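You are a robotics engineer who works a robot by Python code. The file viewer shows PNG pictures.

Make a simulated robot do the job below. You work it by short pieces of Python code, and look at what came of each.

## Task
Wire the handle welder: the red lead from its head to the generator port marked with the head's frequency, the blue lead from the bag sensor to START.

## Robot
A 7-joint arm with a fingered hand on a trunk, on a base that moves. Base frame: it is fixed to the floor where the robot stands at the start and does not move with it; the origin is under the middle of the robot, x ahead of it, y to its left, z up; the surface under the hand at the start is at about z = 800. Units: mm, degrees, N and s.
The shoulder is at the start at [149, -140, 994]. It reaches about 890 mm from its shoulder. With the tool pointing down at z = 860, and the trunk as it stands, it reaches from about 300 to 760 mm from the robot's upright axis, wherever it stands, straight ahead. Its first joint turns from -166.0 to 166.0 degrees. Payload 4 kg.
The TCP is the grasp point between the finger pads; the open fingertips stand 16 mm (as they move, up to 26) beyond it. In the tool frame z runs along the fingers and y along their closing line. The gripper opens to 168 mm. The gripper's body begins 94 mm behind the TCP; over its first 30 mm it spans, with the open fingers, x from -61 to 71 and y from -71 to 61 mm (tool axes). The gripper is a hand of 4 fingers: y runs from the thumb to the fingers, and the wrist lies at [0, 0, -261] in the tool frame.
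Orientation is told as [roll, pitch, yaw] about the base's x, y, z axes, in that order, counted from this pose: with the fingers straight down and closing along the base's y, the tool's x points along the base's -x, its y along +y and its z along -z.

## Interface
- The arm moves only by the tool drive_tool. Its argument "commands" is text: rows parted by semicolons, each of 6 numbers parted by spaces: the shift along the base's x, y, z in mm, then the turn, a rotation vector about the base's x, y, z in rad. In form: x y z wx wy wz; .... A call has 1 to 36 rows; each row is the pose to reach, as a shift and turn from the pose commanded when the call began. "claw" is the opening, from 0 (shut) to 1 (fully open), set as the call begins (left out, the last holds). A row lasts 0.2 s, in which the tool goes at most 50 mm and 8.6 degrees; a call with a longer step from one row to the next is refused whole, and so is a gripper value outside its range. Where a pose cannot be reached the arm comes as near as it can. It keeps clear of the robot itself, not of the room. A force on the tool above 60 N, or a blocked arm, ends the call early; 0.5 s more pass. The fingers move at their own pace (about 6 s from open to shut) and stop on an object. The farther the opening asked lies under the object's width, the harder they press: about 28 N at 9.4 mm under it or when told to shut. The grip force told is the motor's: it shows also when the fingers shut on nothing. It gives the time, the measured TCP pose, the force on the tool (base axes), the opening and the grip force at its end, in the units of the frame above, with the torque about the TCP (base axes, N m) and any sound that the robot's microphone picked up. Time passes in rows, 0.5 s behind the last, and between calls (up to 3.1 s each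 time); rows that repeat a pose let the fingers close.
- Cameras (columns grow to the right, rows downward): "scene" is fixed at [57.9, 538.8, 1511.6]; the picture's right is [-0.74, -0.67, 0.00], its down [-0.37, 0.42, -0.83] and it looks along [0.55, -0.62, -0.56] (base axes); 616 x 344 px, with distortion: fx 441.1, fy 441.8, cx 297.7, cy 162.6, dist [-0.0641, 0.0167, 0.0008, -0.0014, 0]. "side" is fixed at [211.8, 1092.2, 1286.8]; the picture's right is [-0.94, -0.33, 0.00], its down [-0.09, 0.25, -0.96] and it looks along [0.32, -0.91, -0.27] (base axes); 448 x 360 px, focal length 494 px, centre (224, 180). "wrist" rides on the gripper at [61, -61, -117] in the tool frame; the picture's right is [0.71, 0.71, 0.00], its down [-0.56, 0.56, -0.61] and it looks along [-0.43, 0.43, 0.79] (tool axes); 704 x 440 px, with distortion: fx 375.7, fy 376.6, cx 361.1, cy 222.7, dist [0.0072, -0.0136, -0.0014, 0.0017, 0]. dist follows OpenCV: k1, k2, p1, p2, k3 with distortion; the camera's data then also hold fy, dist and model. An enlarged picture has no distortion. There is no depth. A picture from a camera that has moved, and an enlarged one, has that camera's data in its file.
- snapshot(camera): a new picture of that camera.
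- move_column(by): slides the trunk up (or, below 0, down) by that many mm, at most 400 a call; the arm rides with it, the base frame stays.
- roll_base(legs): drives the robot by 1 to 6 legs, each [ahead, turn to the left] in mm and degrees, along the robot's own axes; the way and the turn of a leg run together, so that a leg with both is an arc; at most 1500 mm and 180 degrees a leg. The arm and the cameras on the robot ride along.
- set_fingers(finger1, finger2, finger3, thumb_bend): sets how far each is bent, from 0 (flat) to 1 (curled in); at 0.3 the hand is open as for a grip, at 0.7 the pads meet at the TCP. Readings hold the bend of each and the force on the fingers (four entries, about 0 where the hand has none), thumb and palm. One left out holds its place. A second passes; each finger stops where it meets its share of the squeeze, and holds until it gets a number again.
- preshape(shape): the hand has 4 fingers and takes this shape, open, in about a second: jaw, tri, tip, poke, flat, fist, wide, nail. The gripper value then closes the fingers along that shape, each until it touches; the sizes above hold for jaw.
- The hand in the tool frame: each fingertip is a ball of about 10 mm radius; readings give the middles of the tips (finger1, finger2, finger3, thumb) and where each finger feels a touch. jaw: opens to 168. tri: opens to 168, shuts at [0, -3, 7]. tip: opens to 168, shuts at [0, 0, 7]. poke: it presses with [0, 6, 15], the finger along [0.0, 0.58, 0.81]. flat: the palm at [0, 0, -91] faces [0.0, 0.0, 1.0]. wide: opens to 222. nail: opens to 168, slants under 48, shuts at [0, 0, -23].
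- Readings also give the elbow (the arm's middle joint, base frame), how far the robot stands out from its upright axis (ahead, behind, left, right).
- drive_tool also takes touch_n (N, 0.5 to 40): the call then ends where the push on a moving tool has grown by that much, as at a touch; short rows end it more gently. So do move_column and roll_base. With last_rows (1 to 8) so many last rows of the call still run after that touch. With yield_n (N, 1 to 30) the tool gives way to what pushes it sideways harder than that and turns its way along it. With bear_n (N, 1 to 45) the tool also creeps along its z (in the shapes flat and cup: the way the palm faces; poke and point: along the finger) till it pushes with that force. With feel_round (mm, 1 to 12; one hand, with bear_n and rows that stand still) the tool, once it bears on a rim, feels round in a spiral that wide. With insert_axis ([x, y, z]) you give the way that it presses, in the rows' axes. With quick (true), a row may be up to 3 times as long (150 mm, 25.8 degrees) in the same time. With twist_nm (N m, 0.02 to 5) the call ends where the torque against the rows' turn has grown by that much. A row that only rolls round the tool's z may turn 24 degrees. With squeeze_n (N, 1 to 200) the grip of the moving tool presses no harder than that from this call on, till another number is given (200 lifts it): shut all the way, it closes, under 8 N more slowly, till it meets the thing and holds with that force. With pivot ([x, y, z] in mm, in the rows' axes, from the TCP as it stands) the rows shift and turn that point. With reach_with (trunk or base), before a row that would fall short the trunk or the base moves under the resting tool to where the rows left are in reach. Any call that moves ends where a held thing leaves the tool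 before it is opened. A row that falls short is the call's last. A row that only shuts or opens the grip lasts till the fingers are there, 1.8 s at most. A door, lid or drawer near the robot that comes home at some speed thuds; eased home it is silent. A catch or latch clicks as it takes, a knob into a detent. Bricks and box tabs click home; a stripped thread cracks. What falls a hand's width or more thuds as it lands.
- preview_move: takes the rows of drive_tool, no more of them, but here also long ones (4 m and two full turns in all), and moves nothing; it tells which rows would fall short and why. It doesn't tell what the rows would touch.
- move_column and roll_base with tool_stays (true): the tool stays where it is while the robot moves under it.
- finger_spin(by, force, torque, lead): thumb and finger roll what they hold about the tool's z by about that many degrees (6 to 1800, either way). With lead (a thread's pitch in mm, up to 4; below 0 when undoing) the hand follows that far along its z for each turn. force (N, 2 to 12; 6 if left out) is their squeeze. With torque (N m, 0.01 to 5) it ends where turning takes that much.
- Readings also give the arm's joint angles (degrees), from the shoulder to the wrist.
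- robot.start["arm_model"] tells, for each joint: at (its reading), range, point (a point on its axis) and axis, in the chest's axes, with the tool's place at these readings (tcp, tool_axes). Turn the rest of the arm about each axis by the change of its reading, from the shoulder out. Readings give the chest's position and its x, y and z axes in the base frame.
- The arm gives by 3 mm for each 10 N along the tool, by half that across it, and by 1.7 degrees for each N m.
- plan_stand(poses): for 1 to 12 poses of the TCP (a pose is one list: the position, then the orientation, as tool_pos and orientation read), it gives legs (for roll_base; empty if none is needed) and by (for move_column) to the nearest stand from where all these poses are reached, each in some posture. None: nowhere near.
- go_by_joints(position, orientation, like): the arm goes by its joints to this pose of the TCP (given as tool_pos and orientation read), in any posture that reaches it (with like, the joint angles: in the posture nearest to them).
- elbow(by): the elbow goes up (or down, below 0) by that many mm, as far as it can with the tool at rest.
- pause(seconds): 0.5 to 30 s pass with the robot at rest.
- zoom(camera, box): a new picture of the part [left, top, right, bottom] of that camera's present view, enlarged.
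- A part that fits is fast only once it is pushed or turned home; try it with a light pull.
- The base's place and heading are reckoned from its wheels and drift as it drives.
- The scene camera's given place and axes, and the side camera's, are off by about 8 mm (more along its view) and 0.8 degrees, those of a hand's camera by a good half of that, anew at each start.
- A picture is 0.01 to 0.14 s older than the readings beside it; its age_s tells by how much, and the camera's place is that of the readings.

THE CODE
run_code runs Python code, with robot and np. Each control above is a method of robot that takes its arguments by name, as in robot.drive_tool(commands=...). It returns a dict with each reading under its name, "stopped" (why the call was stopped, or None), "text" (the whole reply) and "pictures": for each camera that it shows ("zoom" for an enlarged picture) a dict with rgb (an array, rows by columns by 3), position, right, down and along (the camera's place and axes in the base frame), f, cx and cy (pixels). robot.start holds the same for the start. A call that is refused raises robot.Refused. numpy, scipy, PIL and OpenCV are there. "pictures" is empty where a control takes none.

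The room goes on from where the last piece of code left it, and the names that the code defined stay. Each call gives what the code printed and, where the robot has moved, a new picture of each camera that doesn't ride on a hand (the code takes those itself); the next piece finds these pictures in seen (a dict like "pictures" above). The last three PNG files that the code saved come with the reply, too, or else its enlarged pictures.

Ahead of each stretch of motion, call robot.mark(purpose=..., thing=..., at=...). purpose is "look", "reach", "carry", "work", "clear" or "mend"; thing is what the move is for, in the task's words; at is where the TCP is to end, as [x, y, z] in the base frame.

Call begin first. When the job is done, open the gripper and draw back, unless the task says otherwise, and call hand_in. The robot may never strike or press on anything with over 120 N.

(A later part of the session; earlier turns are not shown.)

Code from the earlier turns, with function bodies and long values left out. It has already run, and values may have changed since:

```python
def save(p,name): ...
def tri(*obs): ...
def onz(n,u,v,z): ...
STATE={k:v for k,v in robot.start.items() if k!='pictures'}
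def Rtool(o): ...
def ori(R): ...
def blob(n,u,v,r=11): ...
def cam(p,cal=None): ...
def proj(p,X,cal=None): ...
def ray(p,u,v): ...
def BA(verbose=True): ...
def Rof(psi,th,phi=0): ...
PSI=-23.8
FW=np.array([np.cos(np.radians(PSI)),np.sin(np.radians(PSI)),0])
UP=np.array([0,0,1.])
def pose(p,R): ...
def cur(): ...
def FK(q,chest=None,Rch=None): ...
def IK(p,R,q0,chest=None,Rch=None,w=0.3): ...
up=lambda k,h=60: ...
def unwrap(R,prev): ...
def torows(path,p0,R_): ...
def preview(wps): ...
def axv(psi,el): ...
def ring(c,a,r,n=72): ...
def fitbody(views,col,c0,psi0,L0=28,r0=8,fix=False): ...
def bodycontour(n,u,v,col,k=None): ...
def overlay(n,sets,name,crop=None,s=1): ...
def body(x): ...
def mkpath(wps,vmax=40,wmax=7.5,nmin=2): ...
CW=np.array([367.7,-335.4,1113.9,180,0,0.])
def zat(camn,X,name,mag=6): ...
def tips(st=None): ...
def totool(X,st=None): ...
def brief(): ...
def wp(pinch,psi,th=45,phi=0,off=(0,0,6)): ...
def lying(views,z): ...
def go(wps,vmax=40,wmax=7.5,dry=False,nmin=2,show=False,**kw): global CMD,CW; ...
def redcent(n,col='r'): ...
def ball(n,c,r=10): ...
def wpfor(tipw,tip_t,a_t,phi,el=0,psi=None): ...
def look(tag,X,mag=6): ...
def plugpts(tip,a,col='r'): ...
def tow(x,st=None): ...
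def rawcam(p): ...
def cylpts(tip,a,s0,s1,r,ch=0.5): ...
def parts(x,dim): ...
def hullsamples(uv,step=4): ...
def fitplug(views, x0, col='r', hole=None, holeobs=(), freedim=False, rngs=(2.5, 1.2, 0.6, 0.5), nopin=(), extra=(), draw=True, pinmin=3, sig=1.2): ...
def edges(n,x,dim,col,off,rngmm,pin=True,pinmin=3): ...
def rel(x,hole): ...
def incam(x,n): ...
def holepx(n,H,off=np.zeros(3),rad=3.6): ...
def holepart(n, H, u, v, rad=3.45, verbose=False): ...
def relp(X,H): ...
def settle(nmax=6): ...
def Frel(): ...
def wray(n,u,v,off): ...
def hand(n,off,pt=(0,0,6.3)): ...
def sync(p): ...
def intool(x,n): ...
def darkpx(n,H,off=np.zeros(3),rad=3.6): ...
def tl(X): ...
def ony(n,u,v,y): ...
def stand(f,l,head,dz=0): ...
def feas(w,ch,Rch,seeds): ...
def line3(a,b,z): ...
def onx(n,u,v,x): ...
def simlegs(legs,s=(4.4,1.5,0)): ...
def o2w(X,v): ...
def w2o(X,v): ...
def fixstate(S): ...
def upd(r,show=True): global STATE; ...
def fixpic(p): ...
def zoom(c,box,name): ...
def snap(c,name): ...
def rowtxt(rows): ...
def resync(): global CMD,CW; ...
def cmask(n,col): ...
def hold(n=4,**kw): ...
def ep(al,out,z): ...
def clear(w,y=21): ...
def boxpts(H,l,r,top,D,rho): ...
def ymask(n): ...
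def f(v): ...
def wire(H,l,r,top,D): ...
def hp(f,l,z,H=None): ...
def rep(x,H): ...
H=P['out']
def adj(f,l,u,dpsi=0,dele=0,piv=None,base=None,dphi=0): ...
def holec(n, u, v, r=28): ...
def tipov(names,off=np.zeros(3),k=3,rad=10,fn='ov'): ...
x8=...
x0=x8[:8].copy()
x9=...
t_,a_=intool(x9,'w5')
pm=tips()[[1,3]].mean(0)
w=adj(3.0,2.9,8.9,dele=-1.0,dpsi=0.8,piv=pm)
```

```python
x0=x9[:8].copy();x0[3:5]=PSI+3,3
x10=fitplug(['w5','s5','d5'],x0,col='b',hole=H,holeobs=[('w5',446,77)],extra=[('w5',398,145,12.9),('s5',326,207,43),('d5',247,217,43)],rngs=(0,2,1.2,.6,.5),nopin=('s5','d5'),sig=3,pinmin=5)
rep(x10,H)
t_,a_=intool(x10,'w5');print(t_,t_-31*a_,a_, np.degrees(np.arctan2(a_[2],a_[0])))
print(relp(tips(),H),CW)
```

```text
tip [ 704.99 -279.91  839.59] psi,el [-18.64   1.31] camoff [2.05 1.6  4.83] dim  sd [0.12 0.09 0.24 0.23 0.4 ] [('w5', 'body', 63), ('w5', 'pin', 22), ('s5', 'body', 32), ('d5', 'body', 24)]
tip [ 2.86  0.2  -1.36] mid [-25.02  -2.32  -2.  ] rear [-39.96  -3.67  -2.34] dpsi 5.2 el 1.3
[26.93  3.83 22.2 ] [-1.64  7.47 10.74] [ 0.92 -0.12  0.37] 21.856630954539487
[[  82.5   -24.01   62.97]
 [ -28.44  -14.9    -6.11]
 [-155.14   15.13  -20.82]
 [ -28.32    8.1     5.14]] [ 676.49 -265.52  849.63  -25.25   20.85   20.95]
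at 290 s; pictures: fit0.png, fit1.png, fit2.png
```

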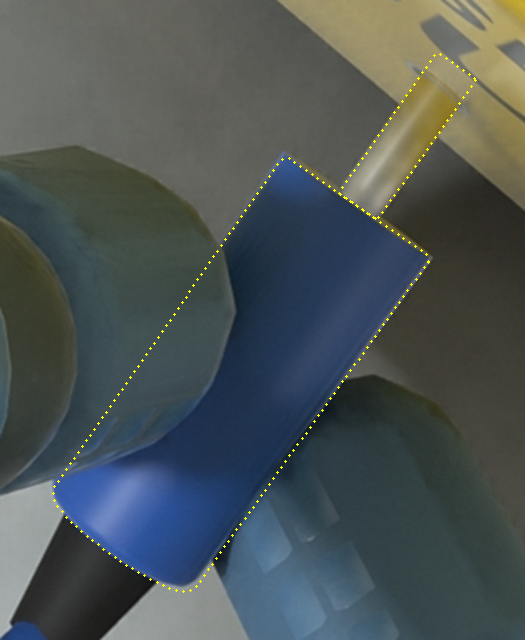

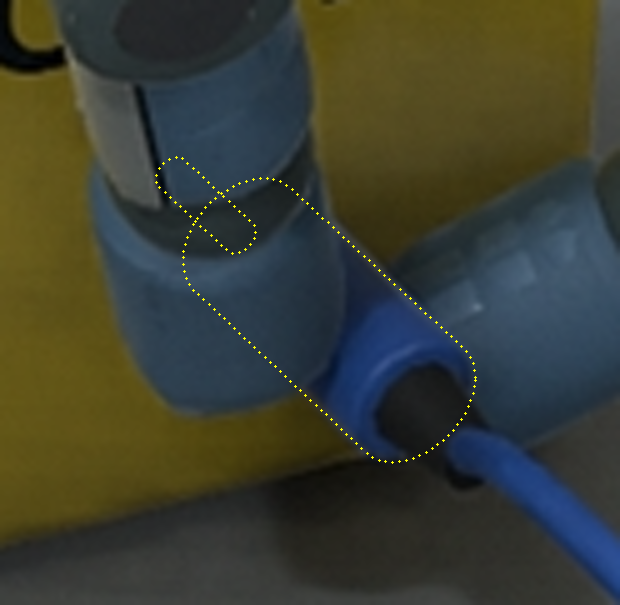

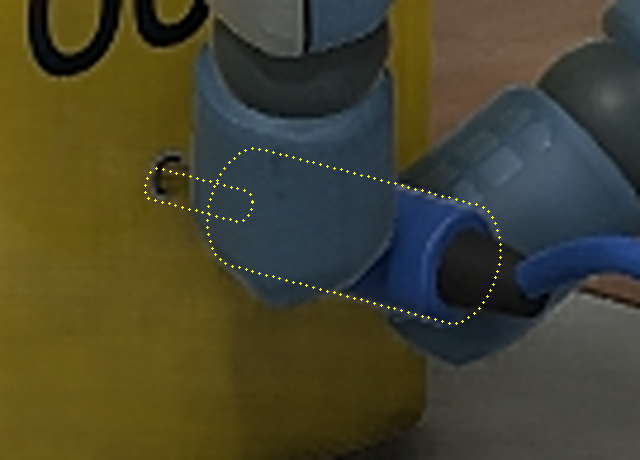

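```python
pm=tips()[[1,3]].mean(0)
kw=dict(dphi=3,piv=pm)
r=go([adj(0.5,2.9,1.5,**kw),adj(3,3.0,1.6,**kw),adj(13,3.0,1.6,**kw)],vmax=2.2,nmin=7,touch_n=10)
Frel()
zat('wrist',hp(-18,0,841),'w5',3.3);zat('scene',hp(-30,0,850),'s5',6);zat('side',hp(-30,0,855),'d5',6)
```

```text
t 292.4 pos [681.6, -264.7, 849.7] ori [-25.3, 18.2, 146.39] F [-10.5, 3.7, 1.0] None T [0.02, 0.14, -0.04] 
  bend [0.0, 0.64, 0.0, 0.7] ff [0.1, 13.7, 0.0, 0.0, 12.2, 0.0] tips [[127.2, 0.2, -14.6], [-0.3, 19.4, 8.6], [-127.8, 0.0, -14.6], [0.0, -6.1, 6.3]] q [-18.9, -12.3, 30.1, 112.9, -7.6, 7.1, 130.5] stop None
  > opening: 113.6
  > grasp_force: 12.8
  > touch: [-, [-0.2, 12.7, 8.9], -, [-1.4, 1.0, 7.8]]
F fwd,left,up [-11.1   -0.85   1.  ]
at 292 s; pictures: scene, side, w5.png, s5.png, d5.png
```

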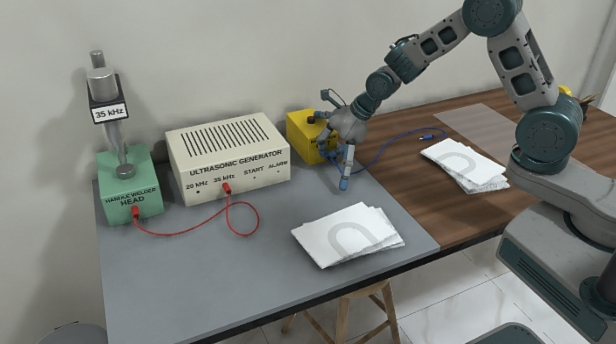

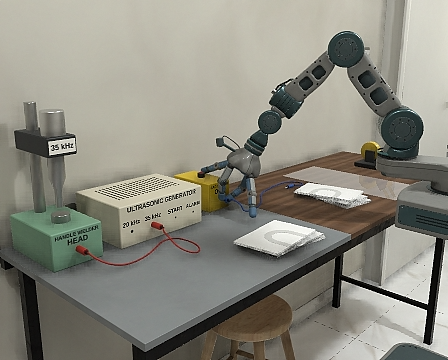

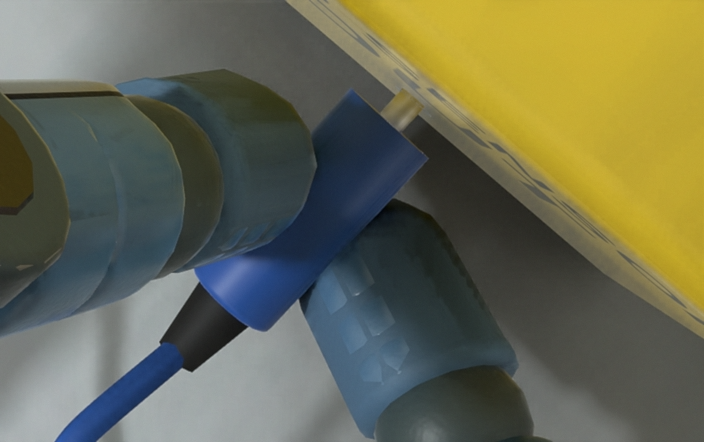

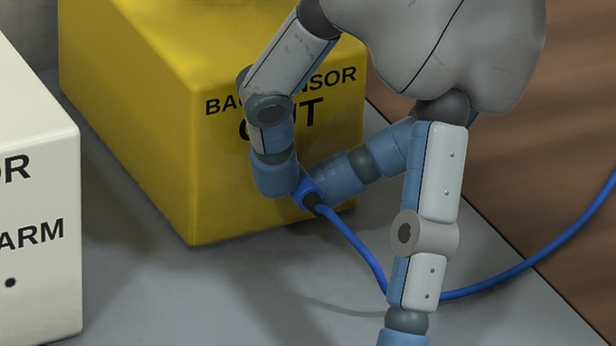

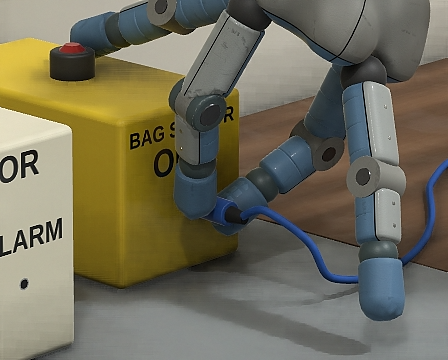

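```python
r=go([adj(8,-1.0,0.3)],vmax=2,nmin=4,touch_n=9)
Frel()
zat('wrist',hp(-15,0,841),'w5',3.3);zat('scene',hp(-30,0,850),'s5',6);zat('side',hp(-30,0,855),'d5',6)
```

```text
t 293.9 pos [687.5, -269.5, 851.9] ori [-25.3, 18.2, 146.49] F [-14.0, 3.8, 0.9] None T [0.06, 0.15, -0.05] 
  bend [0.0, 0.64, 0.0, 0.7] ff [0.0, 13.5, 0.1, 0.0, 12.9, 0.0] tips [[127.2, 0.2, -14.6], [-0.3, 19.4, 8.6], [-127.8, 0.0, -14.6], [0.0, -5.2, 5.8]] q [-18.6, -12.0, 30.8, 111.3, -8.0, 8.1, 130.1] stop None
  > opening: 113.3
  > grasp_force: 13.4
  > touch: [-, [-0.2, 12.6, 9.2], -, [-1.4, 0.7, 7.8]]
  > heard: snap
F fwd,left,up [-14.34  -2.17   0.9 ]
at 294 s; pictures: scene, side, w5.png, s5.png, d5.png
```

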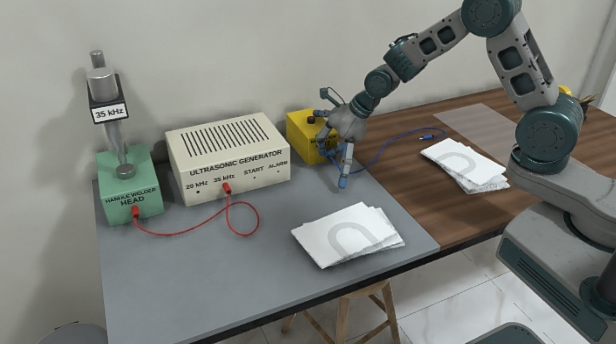

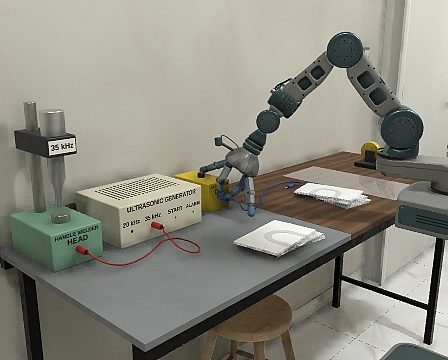

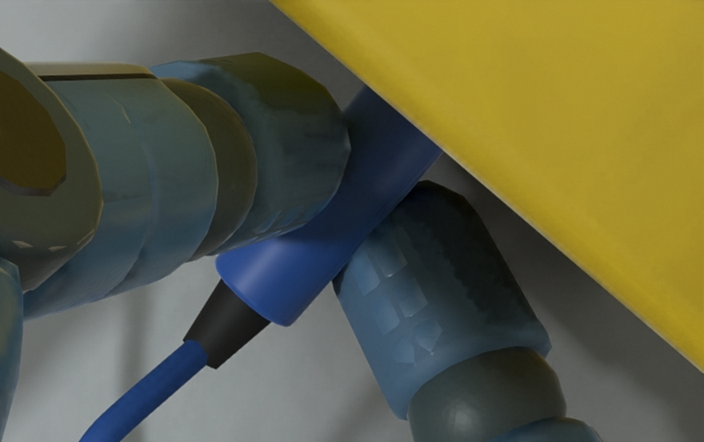

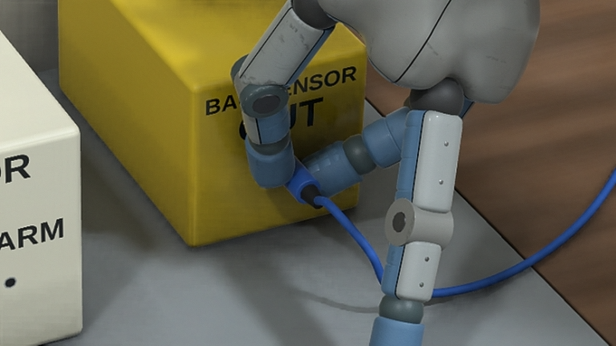

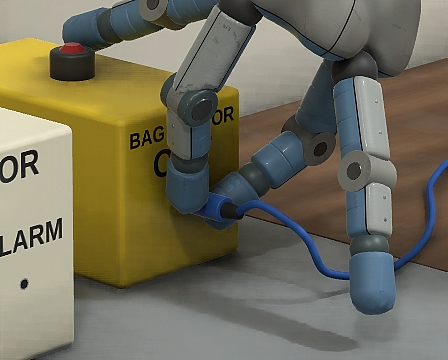

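```python
x0=x10[:8].copy();x0[:3]=hp(12.9,0,841);x0[3:5]=PSI,0
x11=fitplug(['s5','d5'],x0,col='b',rngs=(2,1.2,.6,.5),nopin=('s5','d5','w5'),sig=3)
rep(x11,H)
print(relp(tips(),H),CW,relp(CW[:3],H),relp(cur()[0],H))
```

```text
tip [ 715.22 -285.29  840.47] psi,el [-24.32  -0.16] camoff [0. 0. 0.] dim  sd [0.36 0.28 0.27 0.61 0.59] [('s5', 'body', 33), ('d5', 'body', 30)]
tip [14.38 -0.6  -0.47] mid [-13.62  -0.34  -0.39] rear [-28.62  -0.2   -0.35] dpsi -0.5 el -0.2
[[  96.64  -23.35   63.14]
 [ -15.02  -11.8    -4.4 ]
 [-142.13   17.69  -16.42]
 [ -15.21    9.58    8.08]] [ 696.32 -272.61  851.79  -25.28   20.77   23.95] [-8.03  3.38 10.85] [-17.35   2.67  10.95]
at 294 s; pictures: fit0.png, fit1.png
```

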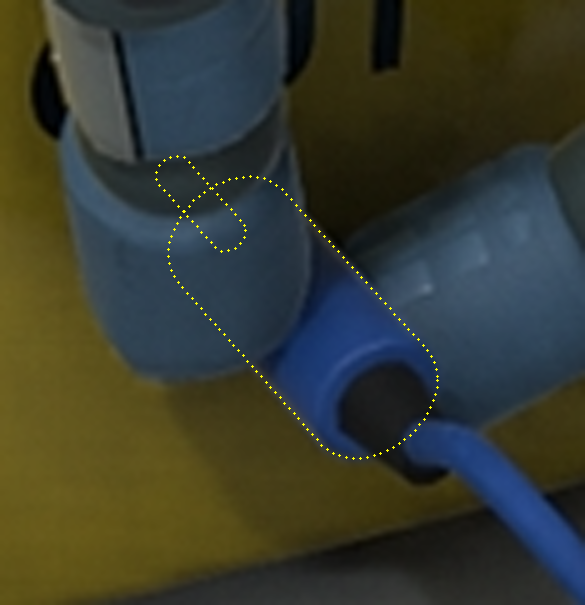

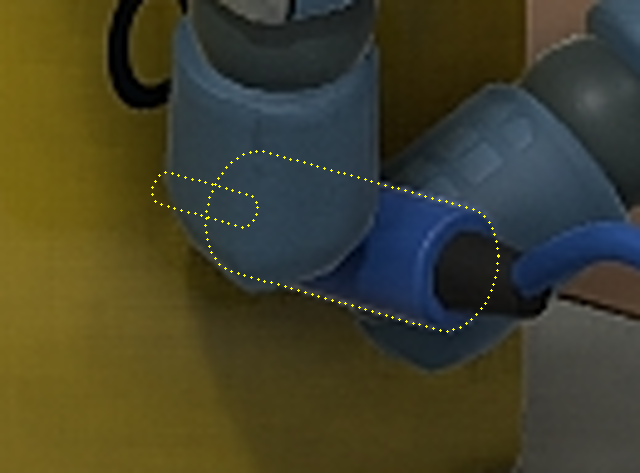

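```python
w=adj(-11.8,-0.7,0)
robot.mark(purpose='work',thing='blue lead plug',at=[float(v) for v in w[:3]])
r=go([w],vmax=4,nmin=4)
Frel();print(relp(cur()[0],H))
zat('scene',hp(-30,0,850),'s6',6);zat('side',hp(-30,0,855),'d6',6)
x12=fitplug(['s6','d6'],x11[:8],col='b',rngs=(2,1.2,.6,.5),nopin=('s6','d6'),sig=3,draw=False);rep(x12,H)
zoom('scene',[300,95,500,207],'sC')
```

```text
t 295.3 pos [686.4, -268.2, 851.1] ori [-25.7, 18.9, 146.09] F [3.2, 0.4, -2.4] None T [0.04, -0.01, -0.02] 
  bend [0.0, 0.64, 0.0, 0.7] ff [0.1, 10.5, 0.0, 0.0, 11.1, 0.0] tips [[127.2, 0.2, -14.6], [-0.3, 19.4, 8.6], [-127.8, 0.0, -14.6], [-0.3, -5.8, 6.2]] q [-18.8, -12.2, 29.8, 113.2, -7.4, 6.2, 130.3] stop None
  > opening: 113.4
  > grasp_force: 10.1
  > touch: [-, [-0.4, 13.3, 9.3], -, [-1.0, 1.6, 8.7]]
F fwd,left,up [ 2.77  1.66 -2.4 ]
[-18.88   3.41  10.15]
tip [ 714.33 -286.19  839.18] psi,el [-26.05  -2.71] camoff [ 0.  0. -0.] dim  sd [0.4  0.33 0.25 0.61 0.52] [('s6', 'body', 31), ('d6', 'body', 28)]
tip [13.93 -1.78 -1.76] mid [-14.02  -0.69  -0.44] rear [-28.99  -0.1    0.27] dpsi -2.2 el -2.7
at 295 s; pictures: scene, side, s6.png, d6.png, sC.png
```

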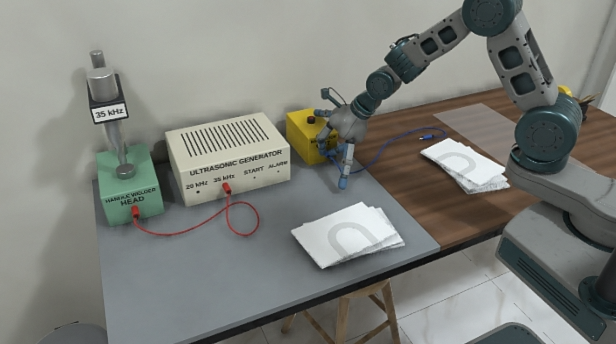

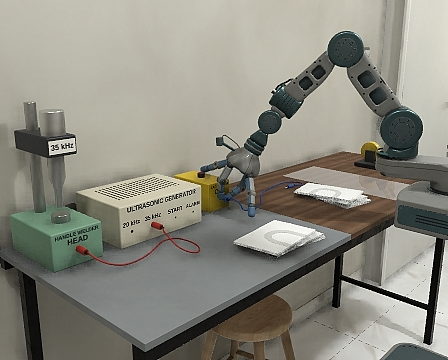

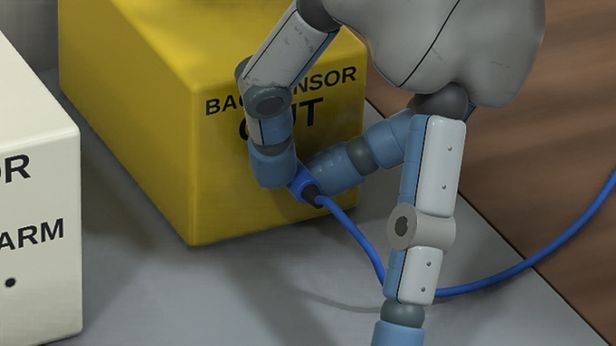

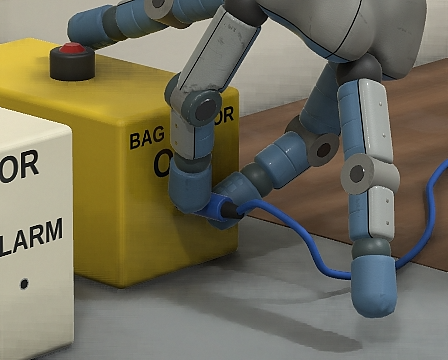

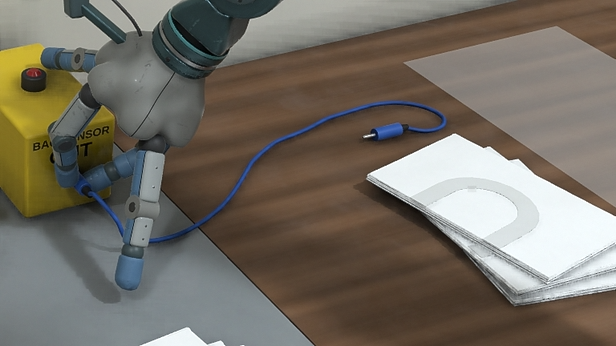

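```python
B2=np.array([560,-600,808.])
zat('scene',B2,'s7',6);zat('side',B2,'d7',6)
```

```text
at 295 s; pictures: s7.png, d7.png
```

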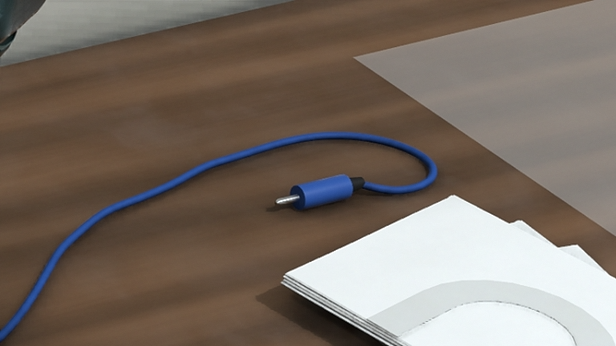

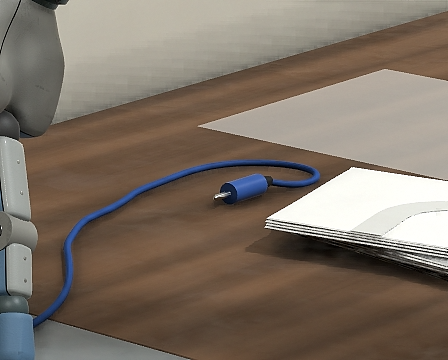

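```python
a=onz('s7',278,202,807.2);b=onz('s7',346,186,807.2);print(a,b,np.linalg.norm(a-b))
x0=np.r_[a,np.degrees(np.arctan2(*(a-b)[[1,0]])),0]
xb=fitplug(['s7','d7'],x0,col='b',rngs=(2,1.2,.6,.5),sig=3)
for u,v in [(364,186),(400,191),(432,170),(400,146),(335,135),(270,146),(200,169),(110,209),(65,245),(35,295),(3,333)]: print(onz('s7',u,v,803))
print('stack',[onz('s7',u,v,821.6) for u,v in [(284,275),(452,195)]],onz('s7',521,221,812),onz('s7',577,245,806))
print('sheet',onz('s7',353,57,801),onz('s7',615,235,801))
```

```text
[ 559.52 -568.24  807.2 ] [ 541.34 -606.19  807.2 ] 42.07770569123433
tip [ 559.9  -566.73  807.9 ] psi,el [65.26  0.63] camoff [ 0. -0.  0.] dim  sd [0.36 0.41 0.36 0.6  0.47] [('s7', 'body', 76), ('d7', 'body', 57)]
[ 537.23 -619.34  803.  ]
[ 520.91 -627.29  803.  ]
[ 518.51 -658.35  803.  ]
[ 542.91 -670.25  803.  ]
[ 574.47 -657.63  803.  ]
[ 594.52 -623.59  803.  ]
[ 609.77 -577.24  803.  ]
[ 623.16 -510.68  803.  ]
[ 621.21 -465.65  803.  ]
[ 606.85 -416.88  803.  ]
[ 599.75 -378.71  803.  ]
stack [array([ 513.34, -486.94,  821.6 ]), array([ 487.53, -610.55,  821.6 ])] [ 456.   -626.34  812.  ] [ 428.4  -633.55  806.  ]
sheet [ 611.67 -748.63  801.  ] [ 420.77 -663.97  801.  ]
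at 295 s; pictures: fit0.png, fit1.png
```

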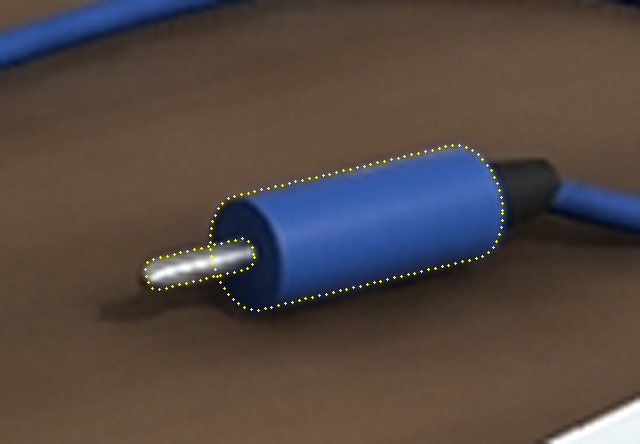

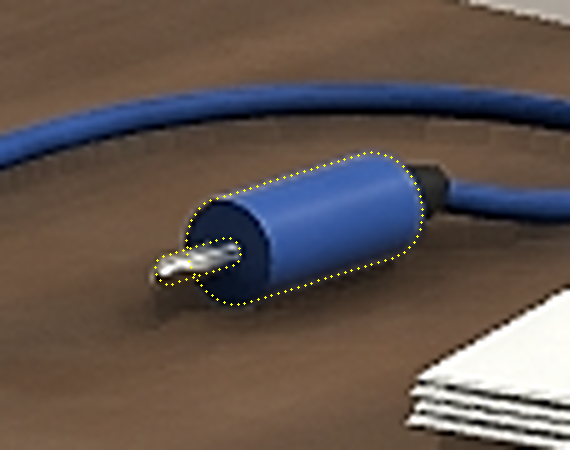

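```python
w1=adj(-12,-8,42)
robot.mark(purpose='clear',thing='blue lead plug in the bag sensor',at=[float(v) for v in w1[:3]])
upd(robot.set_fingers(finger2=0.60,thumb_bend=0.655),False);brief()
assert max(STATE['finger forces'])<0.6
M2=xb[:3]-29*axv(xb[3],0)
ws=[np.r_[650,-305,922,-15,13,13],np.r_[590,-480,915,40,2,1],np.r_[M2[0]+2,M2[1]+4,872,xb[3],0,0],np.r_[M2[:2],848,xb[3],0,0]]
go([w1]+ws,dry=True)
r=go([adj(-2,-3,12),w1],vmax=14,nmin=4)
robot.mark(purpose='reach',thing='blue lead, other plug',at=[float(M2[0]),float(M2[1]),817.])
r=go(ws,vmax=36,claw=23/168)
zat('wrist',M2,'w8',3);zat('scene',M2+15*UP,'s8',6);zat('side',M2+15*UP,'d8',6)
```

```text
t 296.3 pos [685.9, -268.6, 852.4] ori [-25.6, 18.9, 146.09] F [-0.4, -0.5, -0.6] [1.08, 0.34, -0.6] T [0.0, -0.02, 0.01] 
  bend [0.0, 0.6, 0.0, 0.65] ff [0.1, 0.0, 0.0, 0.0, 0.1, 0.1] tips [[127.2, 0.2, -14.6], [0.2, 30.2, 7.1], [-127.8, 0.0, -14.6], [-0.1, -19.5, 6.6]] q [-18.8, -12.3, 29.6, 113.4, -7.4, 6.3, 130.3] stop None
  > opening: 114.7
  > grasp_force: 0.1
18 every row is in reach
fingertips at the last pose, as now bent (base frame): [[603.0, -474.0, 864.0], [578.0, -602.0, 841.0], [498.0, -705.0, 863.0], [532.0, -581.0, 842.0]]
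t 297.6 pos [669.8, -270.4, 893.3] ori [-25.6, 18.9, 146.09] F [-0.6, -0.3, -0.4] None T [-0.02, -0.01, 0.0] 
  bend [0.0, 0.6, 0.0, 0.65] ff [0.0, 0.0, 0.1, 0.0, 0.1, 0.0] tips [[127.2, 0.2, -14.6], [0.2, 30.2, 7.1], [-127.8, 0.0, -14.6], [-0.1, -19.5, 6.6]] q [-18.6, -12.5, 20.9, 116.7, -7.5, 11.6, 131.1] stop None
  > opening: 114.7
  > grasp_force: 0.1
t 301.5 pos [545.8, -592.7, 849.4] ori [-0.4, 0.2, -114.61] F [-0.5, 0.3, 0.3] None T [-0.01, -0.01, 0.0] 
  bend [0.05, 0.65, 0.05, 0.64] ff [0.1, 0.1, 0.1, 0.1, 0.1, 0.1] tips [[124.1, 0.2, -12.7], [0.1, 21.4, 7.7], [-124.0, 0.3, -13.0], [-0.1, -20.7, 6.0]] q [13.8, -18.1, 30.8, 102.2, -0.3, 47.2, 6.1] stop None
  > opening: 24.4
  > grasp_force: 0.0
at 302 s; pictures: scene, side, w8.png, s8.png, d8.png
```

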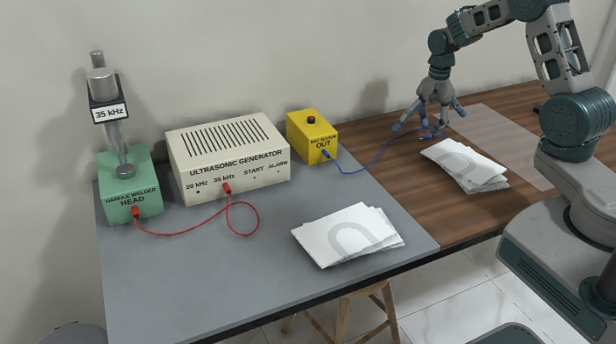

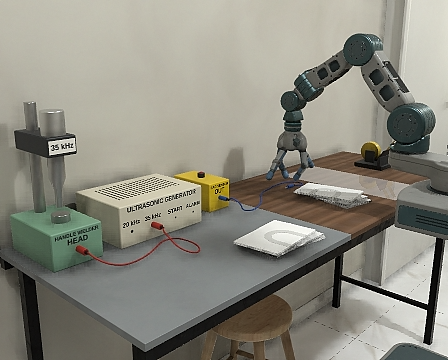

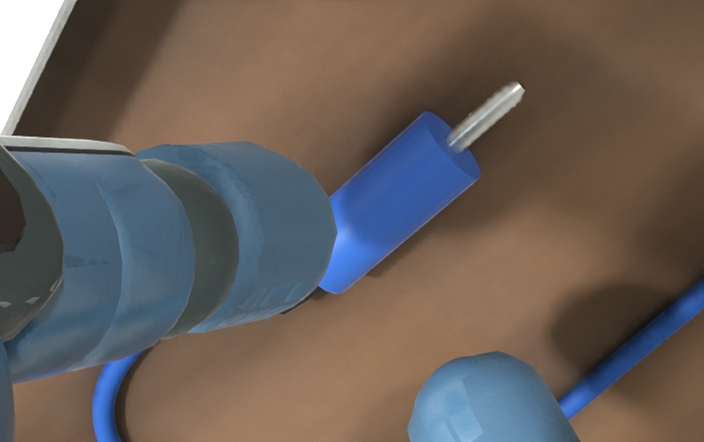

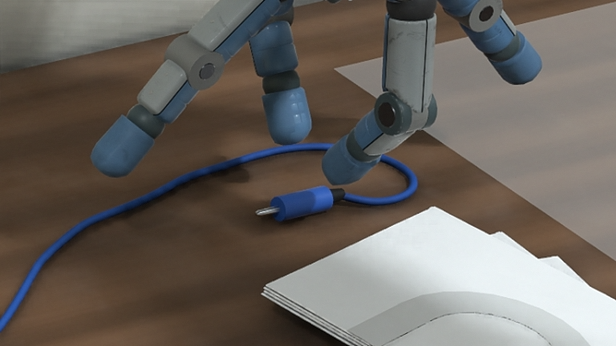

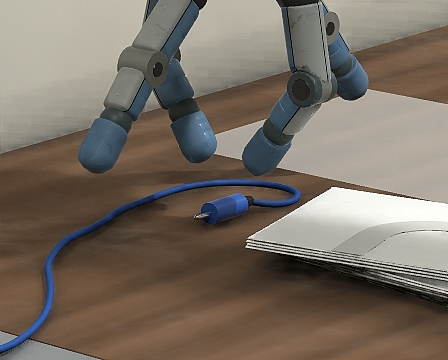

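```python
x13=fitplug(['w8','s8','d8'],xb[:5],col='b',extra=[('w8',516,90,0),('w8',452,146,12.9)],rngs=(0,2,1.2,.6,.5),sig=3)
t_,a_=intool(x13,'w8');print(t_,t_-29*a_,a_)
M2=x13[:3]-29*axv(x13[3],0);print(M2,hand('w8',x13[5:8]),tips()[[1,3]].mean(0),CW)
tipov(['s8'],k=2)
```

```text
tip [ 560.13 -567.09  807.43] psi,el [64.93  0.26] camoff [-0.35  2.62  3.8 ] dim  sd [0.14 0.29 0.18 0.2  0.25] [('w8', 'body', 87), ('w8', 'pin', 23), ('s8', 'body', 78), ('d8', 'body', 58)]
[27.91  1.83 43.16] [-1.09  1.61 43.16] [ 1.    0.01 -0.  ]
[ 547.84 -593.36  807.43] [ 547.85 -592.98  843.4 ] [ 546.08 -592.8   842.55] [ 547.76 -593.07  848.     65.26    0.      0.  ]
at 302 s; pictures: fit1.png, fit2.png, ovs8.png
```

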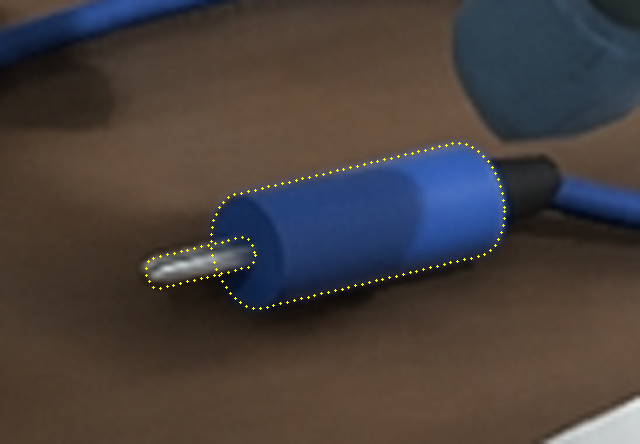

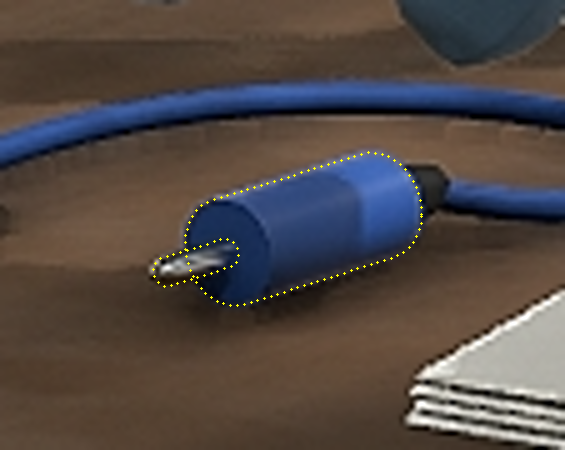

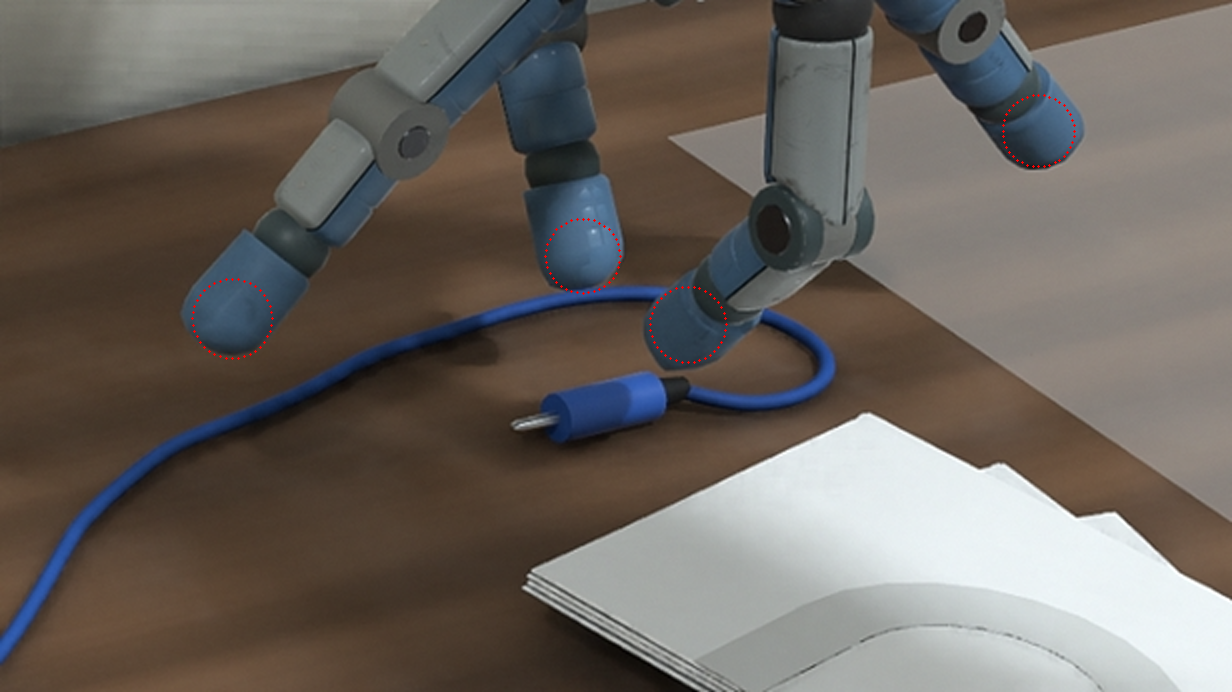

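```python
c=np.array([548.4,-593.4])
r=go([np.r_[c,828,65,0,0],np.r_[c,816.6,65,0,0]],vmax=8,nmin=7,touch_n=4)
hold(8,claw=0,squeeze_n=4,bear_n=3);Frel()
zat('wrist',M2,'w8',3.5)
```

```text
t 303.4 pos [547.8, -592.2, 817.0] ori [-0.3, 0.1, -115.21] F [-0.3, -0.2, 1.4] None T [-0.07, -0.01, -0.05] 
  bend [0.05, 0.65, 0.05, 0.64] ff [0.1, 2.5, 0.0, 0.0, 0.0, 0.0] tips [[124.1, 0.2, -12.7], [-0.3, 21.4, 6.0], [-124.0, 0.3, -13.0], [-0.1, -20.7, 6.0]] q [13.5, -17.8, 35.0, 102.6, -0.2, 42.6, 6.6] stop None
  > opening: 24.5
  > grasp_force: 0.2
  > touch: [-, [-2.3, 21.0, 16.8], -, -]
t 305.9 pos [547.6, -592.0, 816.7] ori [-0.3, 0.1, -115.21] F [0.0, -0.2, 1.9] [0.62, -0.25, 2.45] T [0.01, -0.01, 0.02] 
  bend [0.2, 0.68, 0.19, 0.67] ff [0.0, 5.0, 0.0, 0.1, 3.0, 0.0] tips [[107.1, -0.1, 0.1], [0.2, 13.3, 6.3], [-107.2, 0.9, 0.2], [-0.3, -12.9, 5.9]] q [13.5, -17.8, 35.0, 102.6, -0.2, 42.5, 6.6] stop None
  > opening: 10.8
  > grasp_force: 4.3
  > touch: [-, [-0.7, 10.3, 13.8], -, [0.4, -5.2, 8.0]]
F fwd,left,up [0.67 0.02 2.45]
at 306 s; pictures: scene, side, w8.png
```

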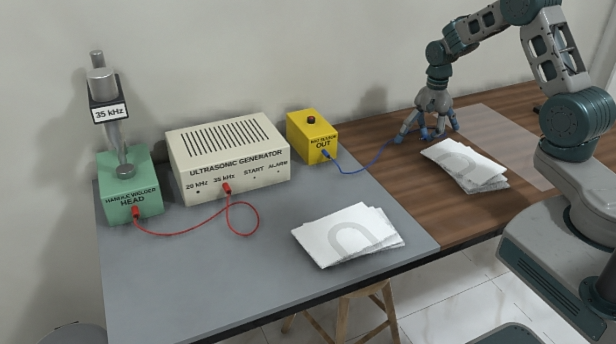

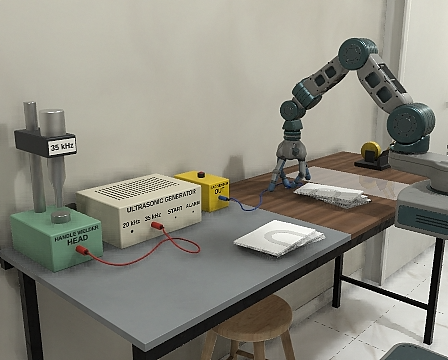

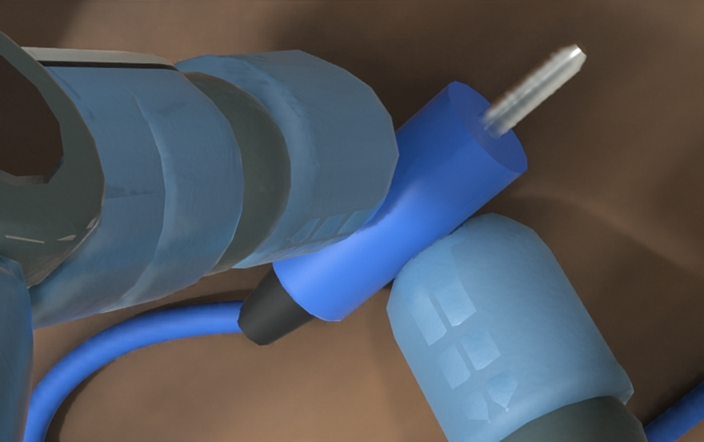

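```python
sync([548.4,-593.4,816.2])
WH=wp(hp(31,-42,908),PSI+0.5,0,19,(0,0.5,10.6))
robot.mark(purpose='carry',thing='blue lead, other plug',at=[float(v) for v in WH[:3]-12*UP])
r=go([np.r_[c,822,65,0,0],np.r_[c+[1,3],850,64,0,0]],vmax=7,nmin=7)
snap('wrist','w0')
```

```text
t 307.8 pos [549.3, -591.5, 850.3] ori [-0.3, 0.2, -116.01] F [-0.5, -0.6, -0.9] None T [0.02, 0.02, -0.03] 
  bend [0.2, 0.68, 0.19, 0.67] ff [0.0, 2.3, 0.0, 0.0, 2.6, 0.0] tips [[107.1, -0.1, 0.1], [0.7, 14.6, 6.3], [-107.2, 0.9, 0.2], [-0.3, -12.9, 5.9]] q [13.0, -17.6, 30.7, 102.0, -0.3, 47.5, 7.6] stop None
  > opening: 10.7
  > grasp_force: 4.1
  > touch: [-, [-0.7, 5.3, 8.9], -, [0.1, -6.5, 8.5]]
at 308 s; pictures: scene, side, w0.png
```

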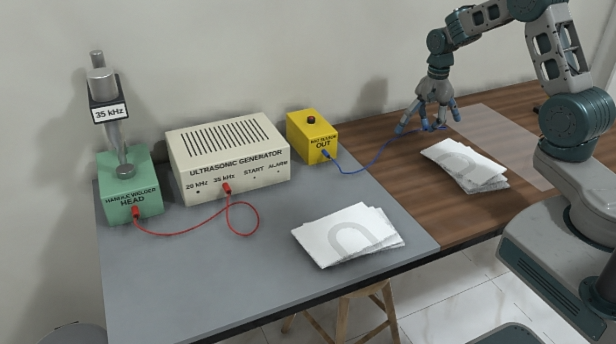

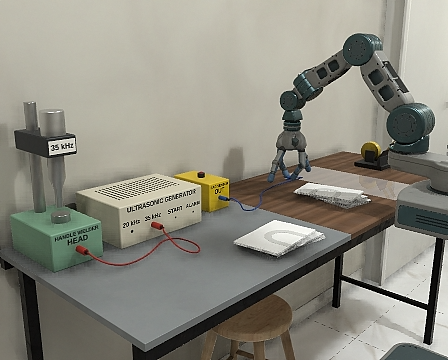

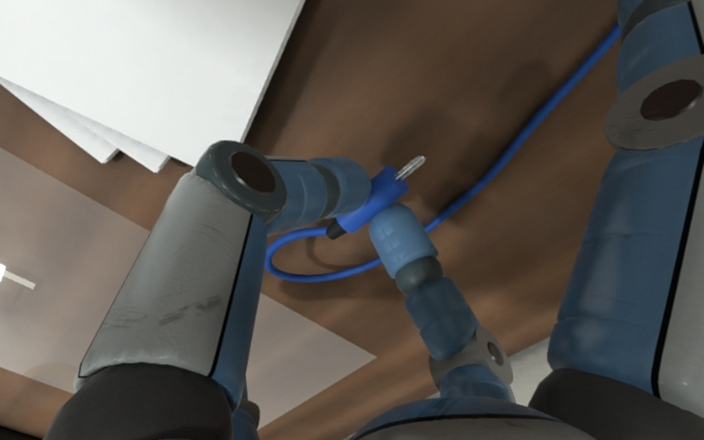

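```python
ws=[np.r_[562,-525,893,46,0,2],np.r_[620,-402,924,6,0,10],np.r_[694,-339,927,-21,0,18],WH]
r=go(ws,vmax=22,wmax=6)
zat('wrist',hp(33,-42,908),'w1',3.3);zat('scene',hp(-20,-41,875),'s1',5);zat('side',hp(-10,-41,875),'d1',6)
```

```text
t 312.0 pos [713.4, -333.7, 918.5] ori [-19.1, 0.0, 156.59] F [0.2, -0.7, 0.8] None T [0.0, 0.0, 0.0] 
  bend [0.2, 0.68, 0.19, 0.67] ff [0.0, 2.5, 0.0, 0.1, 2.5, 0.0] tips [[107.1, -0.1, 0.1], [0.7, 14.6, 6.3], [-107.2, 0.9, 0.2], [-0.3, -12.9, 5.9]] q [-17.6, 3.3, 44.5, 67.5, -36.3, 57.7, 137.3] stop None
  > opening: 10.2
  > grasp_force: 3.5
  > touch: [-, [-0.2, 5.2, 8.7], -, [0.8, -5.7, 8.1]]
at 312 s; pictures: scene, side, w1.png, s1.png, d1.png
```

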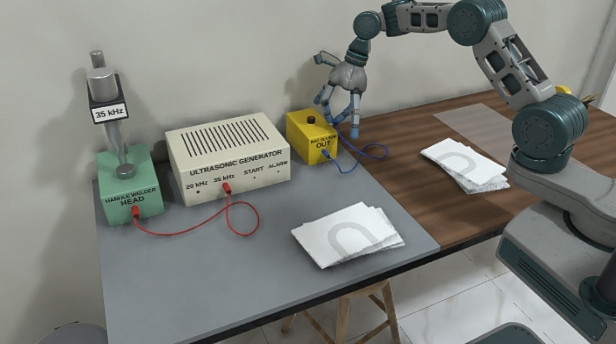

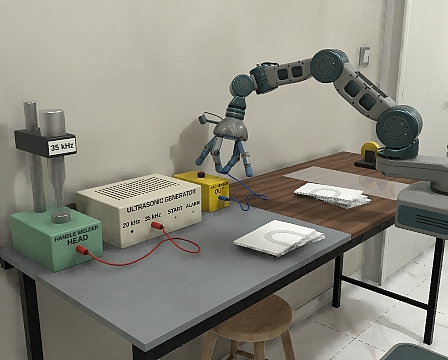

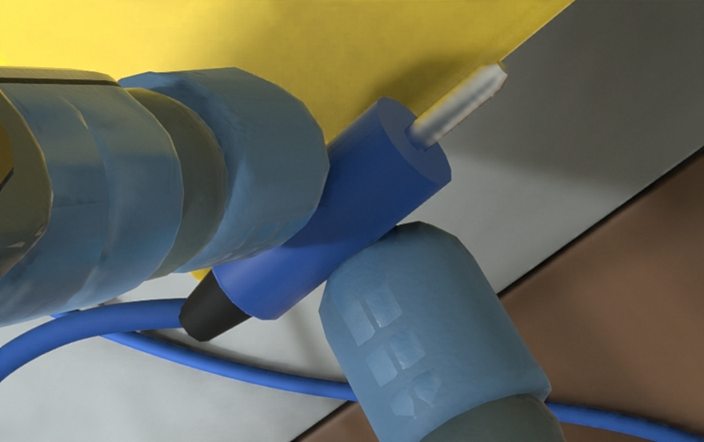

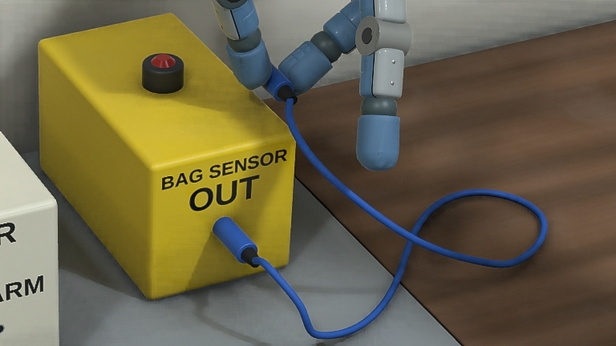

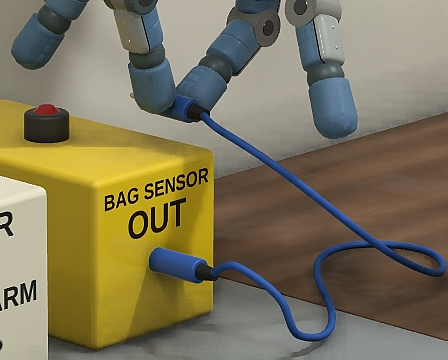

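```python
x0=np.r_[hp(60,-44,909),PSI,3,2,1,3]
x14=fitplug(['w1','s1','d1'],x0,col='b',extra=[('w1',497,73,0),('w1',416,140,12.9),('s1',283,90,43),('d1',191,110,43)],rngs=(0,2,1.2,.6,.5),nopin=('s1','d1'),sig=3)
rep(x14,H);t_,a_=intool(x14,'w1');print(t_,t_-28*a_,a_);print(relp(tips(),H))
```

```text
tip [ 740.26 -342.99  912.94] psi,el [-22.77   7.5 ] camoff [ 1.37 -0.57  1.25] dim  sd [0.25 0.4  0.59 0.21 0.75] [('w1', 'body', 54), ('w1', 'pin', 18), ('s1', 'body', 27), ('d1', 'body', 19)]
tip [ 60.58 -43.29  72.  ] mid [ 32.82 -43.79  68.34] rear [ 17.95 -44.05  66.38] dpsi 1.0 el 7.5
[28.55 -2.15  6.37] [ 0.79 -0.66  9.7 ] [ 0.99 -0.05 -0.12]
[[139.35 -44.77  77.49]
 [ 33.04 -57.35  66.82]
 [-74.94 -47.14  77.07]
 [ 31.86 -31.51  76.2 ]]
at 312 s; pictures: fit0.png, fit1.png, fit2.png
```

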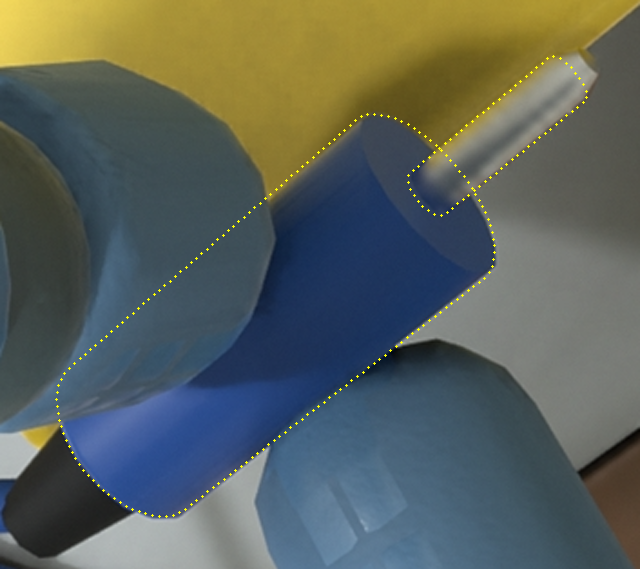

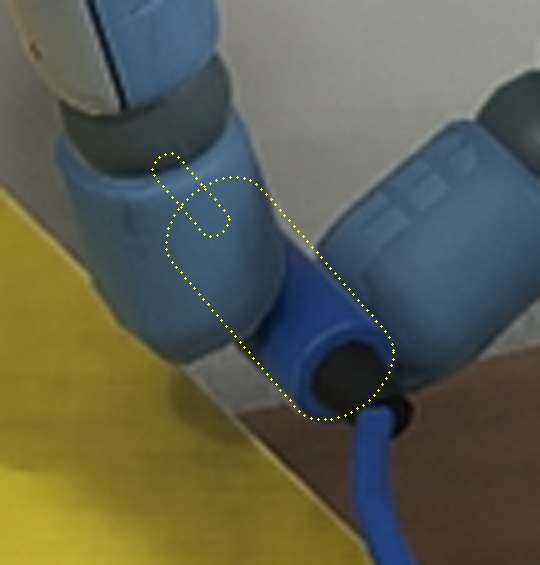

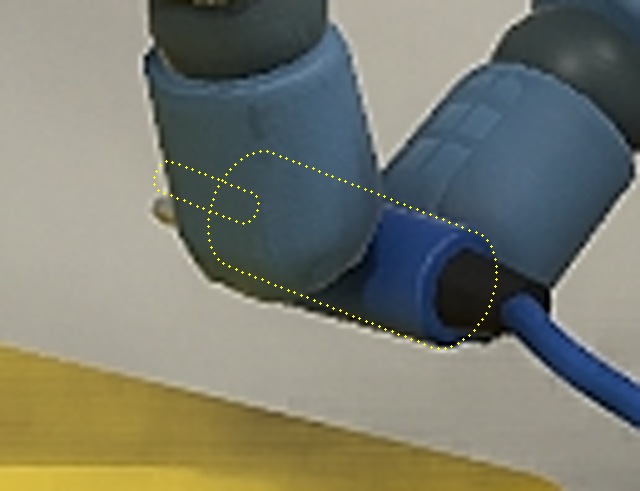

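```python
u=proj('d1',x14[:3])+np.array([6,31])/5;print(u)
x0=x14[:8].copy();x0[2]-=3.5;x0[4]=2
x14=fitplug(['w1','s1','d1'],x0,col='b',extra=[('w1',497,73,0),('w1',416,140,12.9),('s1',283,90,43),('d1',191,110,43)]+[('d1',u[0],u[1],0)]*4,rngs=(0,1.2,.6,.5),nopin=('s1','d1'),sig=3)
rep(x14,H);t_,a_=intool(x14,'w1');print(t_,t_-28*a_,a_)
```

```text
[131.65  93.67]
tip [ 739.98 -342.97  909.75] psi,el [-23.14   2.64] camoff [ 2.41 -0.41  3.49] dim  sd [0.27 0.29 0.22 0.14 0.34] [('w1', 'body', 56), ('w1', 'pin', 20), ('s1', 'body', 28), ('d1', 'body', 19)]
tip [ 60.31 -43.38  68.81] mid [ 32.35 -43.71  67.52] rear [ 17.36 -43.88  66.83] dpsi 0.7 el 2.6
[27.4   0.25 11.29] [-0.58  0.79 12.44] [ 1.   -0.02 -0.04]
at 312 s; pictures: fit0.png, fit1.png, fit2.png
```

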